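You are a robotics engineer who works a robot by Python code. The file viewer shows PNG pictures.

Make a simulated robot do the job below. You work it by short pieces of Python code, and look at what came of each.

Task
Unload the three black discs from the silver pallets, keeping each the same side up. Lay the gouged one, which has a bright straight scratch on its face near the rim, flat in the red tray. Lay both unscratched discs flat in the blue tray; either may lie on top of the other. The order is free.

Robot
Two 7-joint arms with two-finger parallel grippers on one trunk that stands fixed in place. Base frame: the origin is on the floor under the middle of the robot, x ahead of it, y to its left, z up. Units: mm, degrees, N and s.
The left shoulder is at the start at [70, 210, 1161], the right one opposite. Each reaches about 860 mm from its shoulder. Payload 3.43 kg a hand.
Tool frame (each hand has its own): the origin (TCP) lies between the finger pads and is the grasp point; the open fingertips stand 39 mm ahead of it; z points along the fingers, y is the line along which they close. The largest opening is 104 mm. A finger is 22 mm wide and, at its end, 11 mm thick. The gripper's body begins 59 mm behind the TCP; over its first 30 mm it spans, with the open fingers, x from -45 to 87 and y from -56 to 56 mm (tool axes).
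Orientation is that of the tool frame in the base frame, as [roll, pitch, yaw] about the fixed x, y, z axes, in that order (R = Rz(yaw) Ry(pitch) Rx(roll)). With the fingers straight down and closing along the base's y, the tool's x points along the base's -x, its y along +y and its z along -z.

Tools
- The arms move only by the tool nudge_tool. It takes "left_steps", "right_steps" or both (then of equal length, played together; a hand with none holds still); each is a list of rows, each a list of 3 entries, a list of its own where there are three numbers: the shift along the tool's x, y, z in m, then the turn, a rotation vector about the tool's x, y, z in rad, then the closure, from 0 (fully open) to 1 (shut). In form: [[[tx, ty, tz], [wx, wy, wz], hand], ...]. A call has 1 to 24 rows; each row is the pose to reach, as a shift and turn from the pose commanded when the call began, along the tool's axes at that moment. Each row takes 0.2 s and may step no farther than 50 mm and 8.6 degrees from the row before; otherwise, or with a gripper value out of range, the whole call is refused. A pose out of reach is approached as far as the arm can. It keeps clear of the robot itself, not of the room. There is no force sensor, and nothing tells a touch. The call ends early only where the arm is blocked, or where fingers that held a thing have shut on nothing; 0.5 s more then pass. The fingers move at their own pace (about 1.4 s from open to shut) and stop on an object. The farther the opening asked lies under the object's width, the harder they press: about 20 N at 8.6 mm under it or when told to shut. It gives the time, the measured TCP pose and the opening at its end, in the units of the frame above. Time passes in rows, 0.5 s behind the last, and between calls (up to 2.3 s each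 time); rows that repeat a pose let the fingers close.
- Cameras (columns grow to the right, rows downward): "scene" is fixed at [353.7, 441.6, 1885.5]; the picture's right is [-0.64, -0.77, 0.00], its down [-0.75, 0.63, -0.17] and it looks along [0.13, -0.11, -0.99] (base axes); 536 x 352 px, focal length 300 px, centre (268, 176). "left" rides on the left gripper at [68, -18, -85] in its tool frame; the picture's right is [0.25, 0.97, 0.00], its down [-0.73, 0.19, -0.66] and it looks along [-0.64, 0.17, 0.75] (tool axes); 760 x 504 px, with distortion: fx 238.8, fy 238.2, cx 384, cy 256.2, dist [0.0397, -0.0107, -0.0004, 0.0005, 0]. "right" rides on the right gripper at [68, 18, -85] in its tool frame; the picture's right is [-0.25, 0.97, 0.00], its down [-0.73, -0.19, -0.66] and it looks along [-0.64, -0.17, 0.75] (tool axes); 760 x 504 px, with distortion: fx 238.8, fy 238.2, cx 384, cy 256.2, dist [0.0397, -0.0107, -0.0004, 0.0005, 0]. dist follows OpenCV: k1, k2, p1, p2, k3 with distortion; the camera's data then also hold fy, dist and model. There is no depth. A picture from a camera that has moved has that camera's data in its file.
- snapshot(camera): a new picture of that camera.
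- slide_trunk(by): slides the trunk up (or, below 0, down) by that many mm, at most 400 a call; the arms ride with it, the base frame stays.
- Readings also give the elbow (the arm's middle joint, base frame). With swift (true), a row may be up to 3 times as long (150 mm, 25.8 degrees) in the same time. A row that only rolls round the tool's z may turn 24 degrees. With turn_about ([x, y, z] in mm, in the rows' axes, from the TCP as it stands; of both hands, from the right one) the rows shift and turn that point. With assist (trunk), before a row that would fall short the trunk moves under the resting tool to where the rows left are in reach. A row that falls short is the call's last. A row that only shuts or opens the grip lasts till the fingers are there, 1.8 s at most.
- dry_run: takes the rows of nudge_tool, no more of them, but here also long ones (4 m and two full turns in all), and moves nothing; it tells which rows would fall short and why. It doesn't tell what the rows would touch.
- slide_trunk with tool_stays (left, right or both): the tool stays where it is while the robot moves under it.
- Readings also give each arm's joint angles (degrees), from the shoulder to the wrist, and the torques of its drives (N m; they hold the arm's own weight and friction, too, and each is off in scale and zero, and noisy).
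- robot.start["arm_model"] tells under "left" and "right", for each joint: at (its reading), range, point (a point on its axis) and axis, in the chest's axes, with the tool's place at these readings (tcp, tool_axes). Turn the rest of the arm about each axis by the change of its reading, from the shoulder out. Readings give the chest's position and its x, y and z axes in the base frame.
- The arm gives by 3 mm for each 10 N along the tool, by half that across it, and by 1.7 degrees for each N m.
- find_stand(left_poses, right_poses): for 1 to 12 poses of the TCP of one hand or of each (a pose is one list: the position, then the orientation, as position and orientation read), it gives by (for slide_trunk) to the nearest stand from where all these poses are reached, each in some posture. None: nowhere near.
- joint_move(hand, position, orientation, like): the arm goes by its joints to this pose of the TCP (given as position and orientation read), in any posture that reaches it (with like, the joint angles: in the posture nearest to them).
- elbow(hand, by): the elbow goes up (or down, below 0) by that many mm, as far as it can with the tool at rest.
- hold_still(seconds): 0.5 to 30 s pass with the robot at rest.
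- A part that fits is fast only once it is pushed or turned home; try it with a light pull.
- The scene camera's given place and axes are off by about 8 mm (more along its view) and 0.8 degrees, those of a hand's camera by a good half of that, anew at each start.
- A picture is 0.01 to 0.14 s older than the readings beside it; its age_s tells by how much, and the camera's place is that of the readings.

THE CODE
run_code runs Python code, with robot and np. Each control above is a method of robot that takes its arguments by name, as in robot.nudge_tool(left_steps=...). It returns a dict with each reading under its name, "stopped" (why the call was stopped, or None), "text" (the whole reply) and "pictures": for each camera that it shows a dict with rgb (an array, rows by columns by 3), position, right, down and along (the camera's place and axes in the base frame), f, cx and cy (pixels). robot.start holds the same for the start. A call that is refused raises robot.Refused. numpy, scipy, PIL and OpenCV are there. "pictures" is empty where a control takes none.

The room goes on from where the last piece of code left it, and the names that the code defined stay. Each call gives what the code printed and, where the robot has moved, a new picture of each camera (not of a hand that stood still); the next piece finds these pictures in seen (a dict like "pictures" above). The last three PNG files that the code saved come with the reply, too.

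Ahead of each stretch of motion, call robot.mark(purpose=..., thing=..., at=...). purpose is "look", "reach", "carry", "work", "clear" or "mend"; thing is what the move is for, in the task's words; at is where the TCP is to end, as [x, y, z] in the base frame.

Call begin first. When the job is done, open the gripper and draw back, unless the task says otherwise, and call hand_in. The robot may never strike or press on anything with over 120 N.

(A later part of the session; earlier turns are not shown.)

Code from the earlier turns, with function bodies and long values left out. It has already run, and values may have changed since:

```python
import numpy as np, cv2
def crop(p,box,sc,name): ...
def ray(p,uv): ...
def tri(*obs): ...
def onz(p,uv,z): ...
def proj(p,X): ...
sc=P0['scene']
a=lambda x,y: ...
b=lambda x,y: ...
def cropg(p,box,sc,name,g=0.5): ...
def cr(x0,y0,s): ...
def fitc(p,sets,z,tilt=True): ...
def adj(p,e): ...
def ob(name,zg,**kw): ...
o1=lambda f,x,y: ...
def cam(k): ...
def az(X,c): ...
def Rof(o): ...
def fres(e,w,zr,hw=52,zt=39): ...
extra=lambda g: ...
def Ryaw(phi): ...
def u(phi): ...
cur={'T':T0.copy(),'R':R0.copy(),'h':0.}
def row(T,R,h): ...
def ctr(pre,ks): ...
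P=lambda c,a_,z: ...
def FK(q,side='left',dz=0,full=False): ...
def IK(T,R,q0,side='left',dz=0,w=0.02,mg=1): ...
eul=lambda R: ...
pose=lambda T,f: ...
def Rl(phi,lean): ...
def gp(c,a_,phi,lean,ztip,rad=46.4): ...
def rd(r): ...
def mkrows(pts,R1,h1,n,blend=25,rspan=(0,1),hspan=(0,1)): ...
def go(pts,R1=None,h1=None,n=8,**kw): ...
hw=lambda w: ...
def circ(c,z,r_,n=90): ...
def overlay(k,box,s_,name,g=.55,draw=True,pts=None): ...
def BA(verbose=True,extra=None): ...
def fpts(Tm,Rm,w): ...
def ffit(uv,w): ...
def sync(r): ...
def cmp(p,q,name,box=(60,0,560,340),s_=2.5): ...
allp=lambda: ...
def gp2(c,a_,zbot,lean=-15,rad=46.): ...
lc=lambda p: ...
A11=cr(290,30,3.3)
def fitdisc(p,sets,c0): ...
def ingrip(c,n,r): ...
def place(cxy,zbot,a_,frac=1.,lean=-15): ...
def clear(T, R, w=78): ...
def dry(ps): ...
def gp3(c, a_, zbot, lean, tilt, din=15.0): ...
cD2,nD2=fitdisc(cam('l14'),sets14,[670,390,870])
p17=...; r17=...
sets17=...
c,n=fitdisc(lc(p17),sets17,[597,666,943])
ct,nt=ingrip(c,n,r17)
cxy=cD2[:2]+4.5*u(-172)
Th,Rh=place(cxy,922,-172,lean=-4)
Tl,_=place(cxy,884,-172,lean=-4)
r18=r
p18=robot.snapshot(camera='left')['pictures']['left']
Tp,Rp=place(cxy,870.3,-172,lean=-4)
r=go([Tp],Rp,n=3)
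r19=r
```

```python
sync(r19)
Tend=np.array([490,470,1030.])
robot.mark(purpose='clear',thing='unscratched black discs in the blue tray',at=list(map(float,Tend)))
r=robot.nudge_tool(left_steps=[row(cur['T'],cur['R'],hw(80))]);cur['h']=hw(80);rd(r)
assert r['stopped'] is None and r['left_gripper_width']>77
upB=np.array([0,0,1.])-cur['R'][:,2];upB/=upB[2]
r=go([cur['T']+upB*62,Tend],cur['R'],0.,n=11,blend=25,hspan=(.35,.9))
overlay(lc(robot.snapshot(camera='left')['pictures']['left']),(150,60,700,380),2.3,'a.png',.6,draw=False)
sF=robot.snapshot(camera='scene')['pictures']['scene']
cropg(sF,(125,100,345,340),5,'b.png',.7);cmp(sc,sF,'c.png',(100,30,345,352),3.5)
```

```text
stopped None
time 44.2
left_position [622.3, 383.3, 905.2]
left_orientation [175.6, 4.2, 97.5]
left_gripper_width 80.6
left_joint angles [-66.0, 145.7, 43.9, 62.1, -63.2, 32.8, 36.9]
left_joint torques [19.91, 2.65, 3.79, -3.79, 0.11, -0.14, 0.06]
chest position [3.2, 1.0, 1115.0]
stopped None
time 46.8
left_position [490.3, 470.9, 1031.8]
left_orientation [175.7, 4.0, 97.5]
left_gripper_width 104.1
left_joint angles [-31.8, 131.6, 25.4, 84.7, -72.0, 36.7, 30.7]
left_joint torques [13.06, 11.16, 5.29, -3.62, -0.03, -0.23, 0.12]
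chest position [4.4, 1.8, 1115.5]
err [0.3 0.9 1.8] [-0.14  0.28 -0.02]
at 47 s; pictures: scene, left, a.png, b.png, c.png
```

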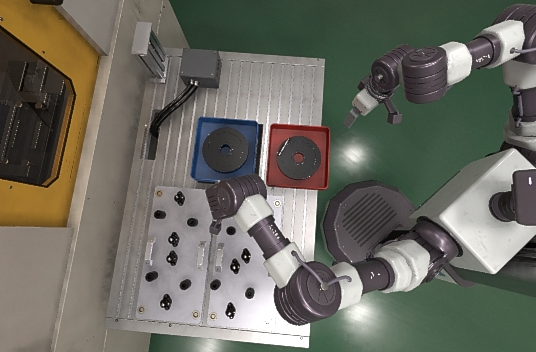

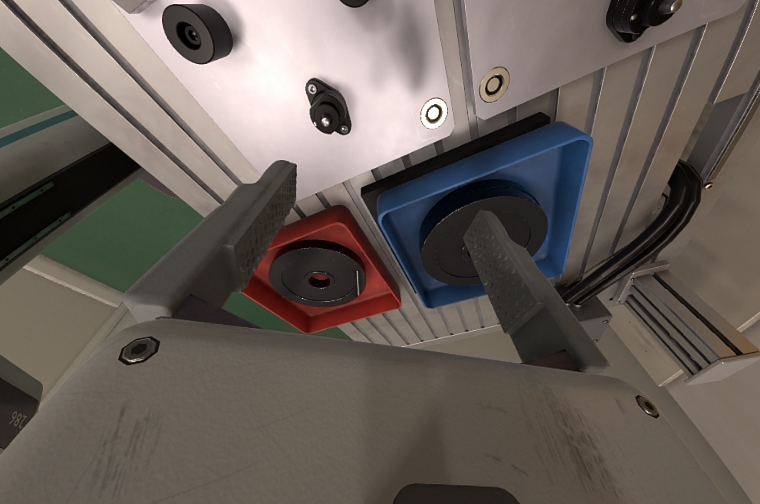

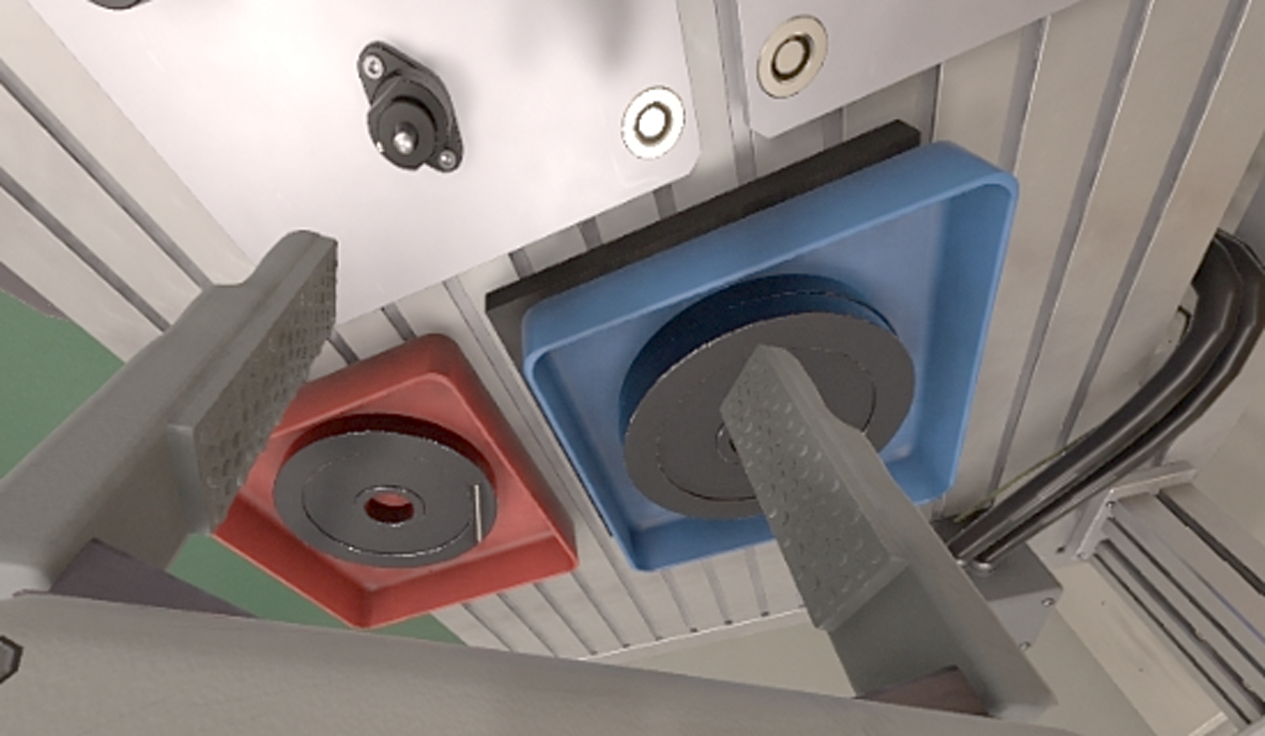

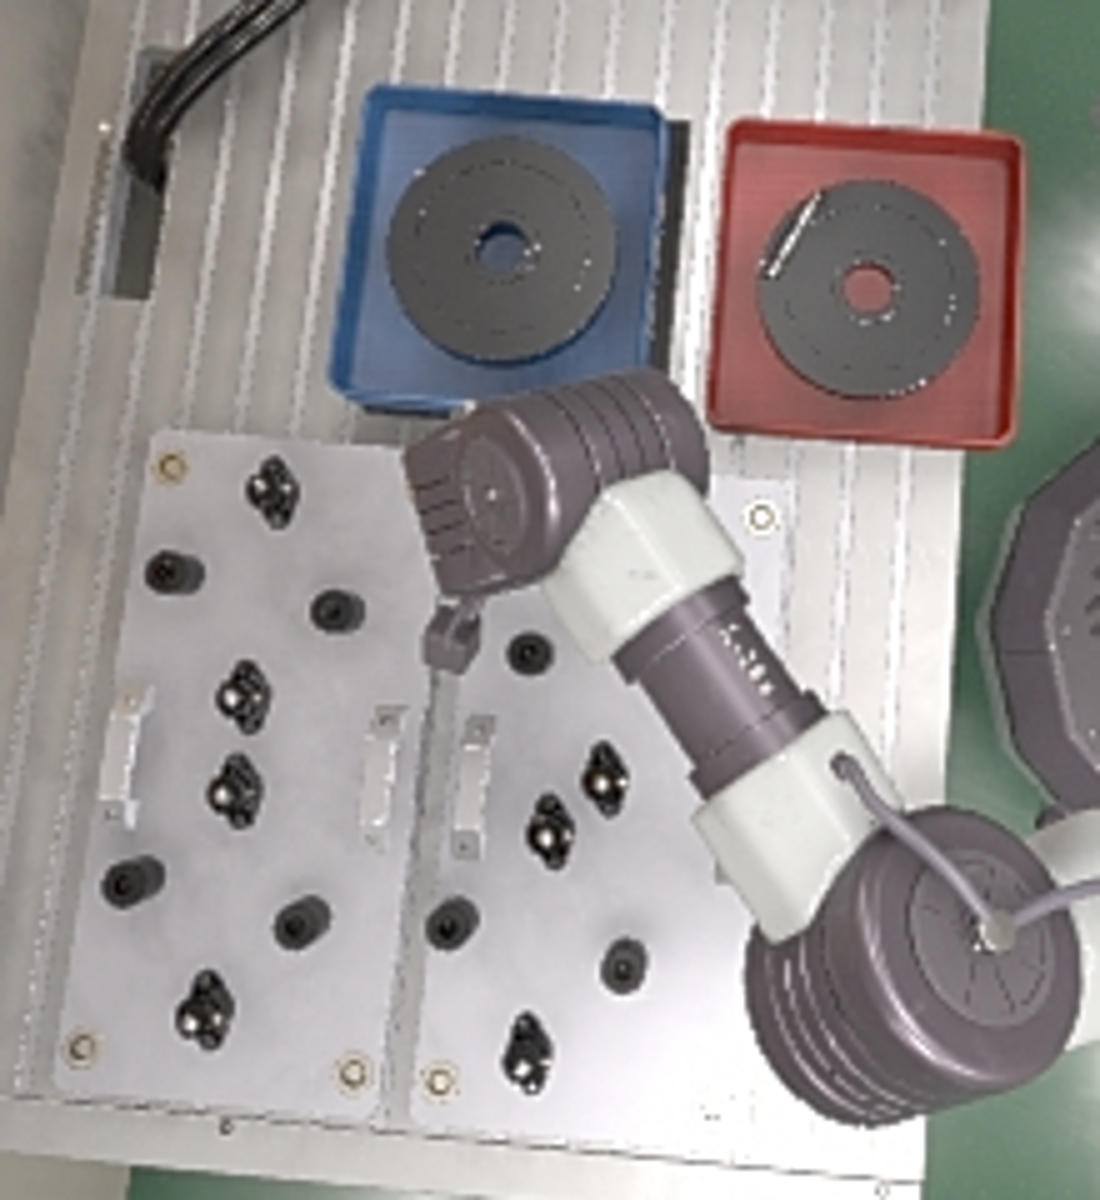

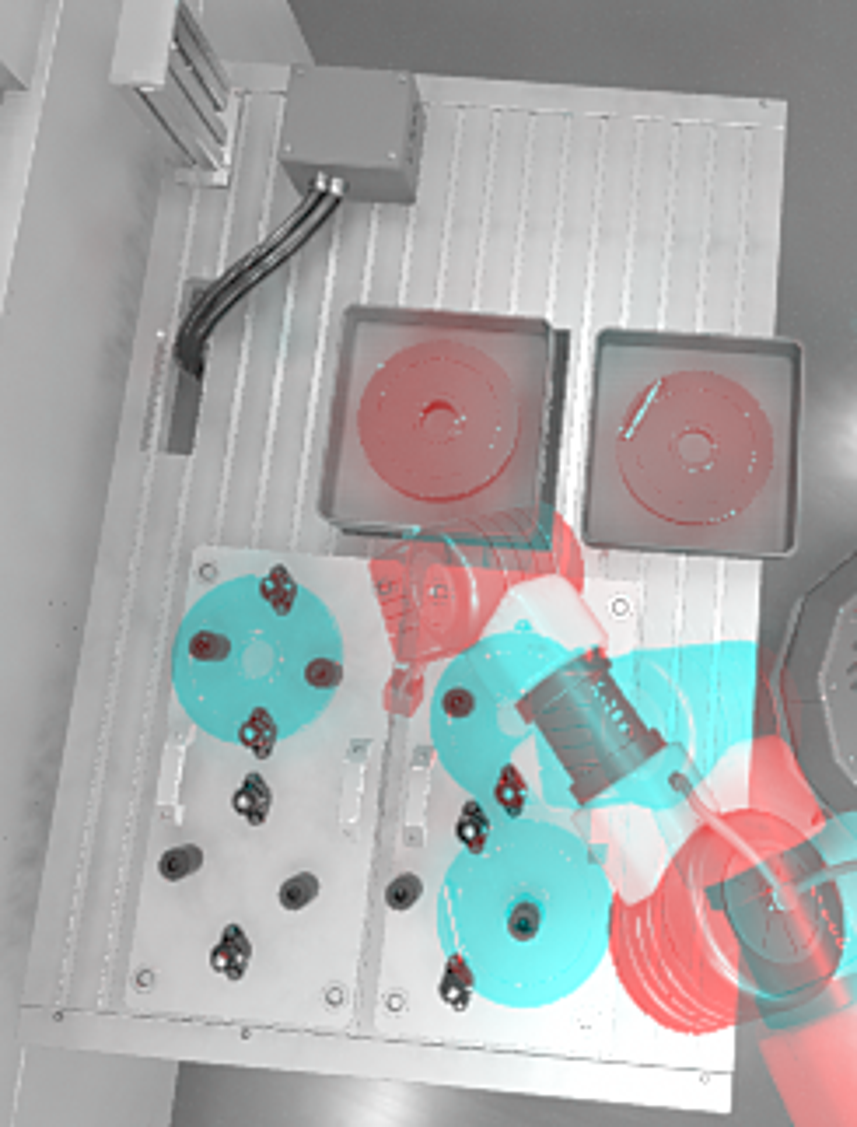

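Request:
hand_in()

```text
Handed in.
```

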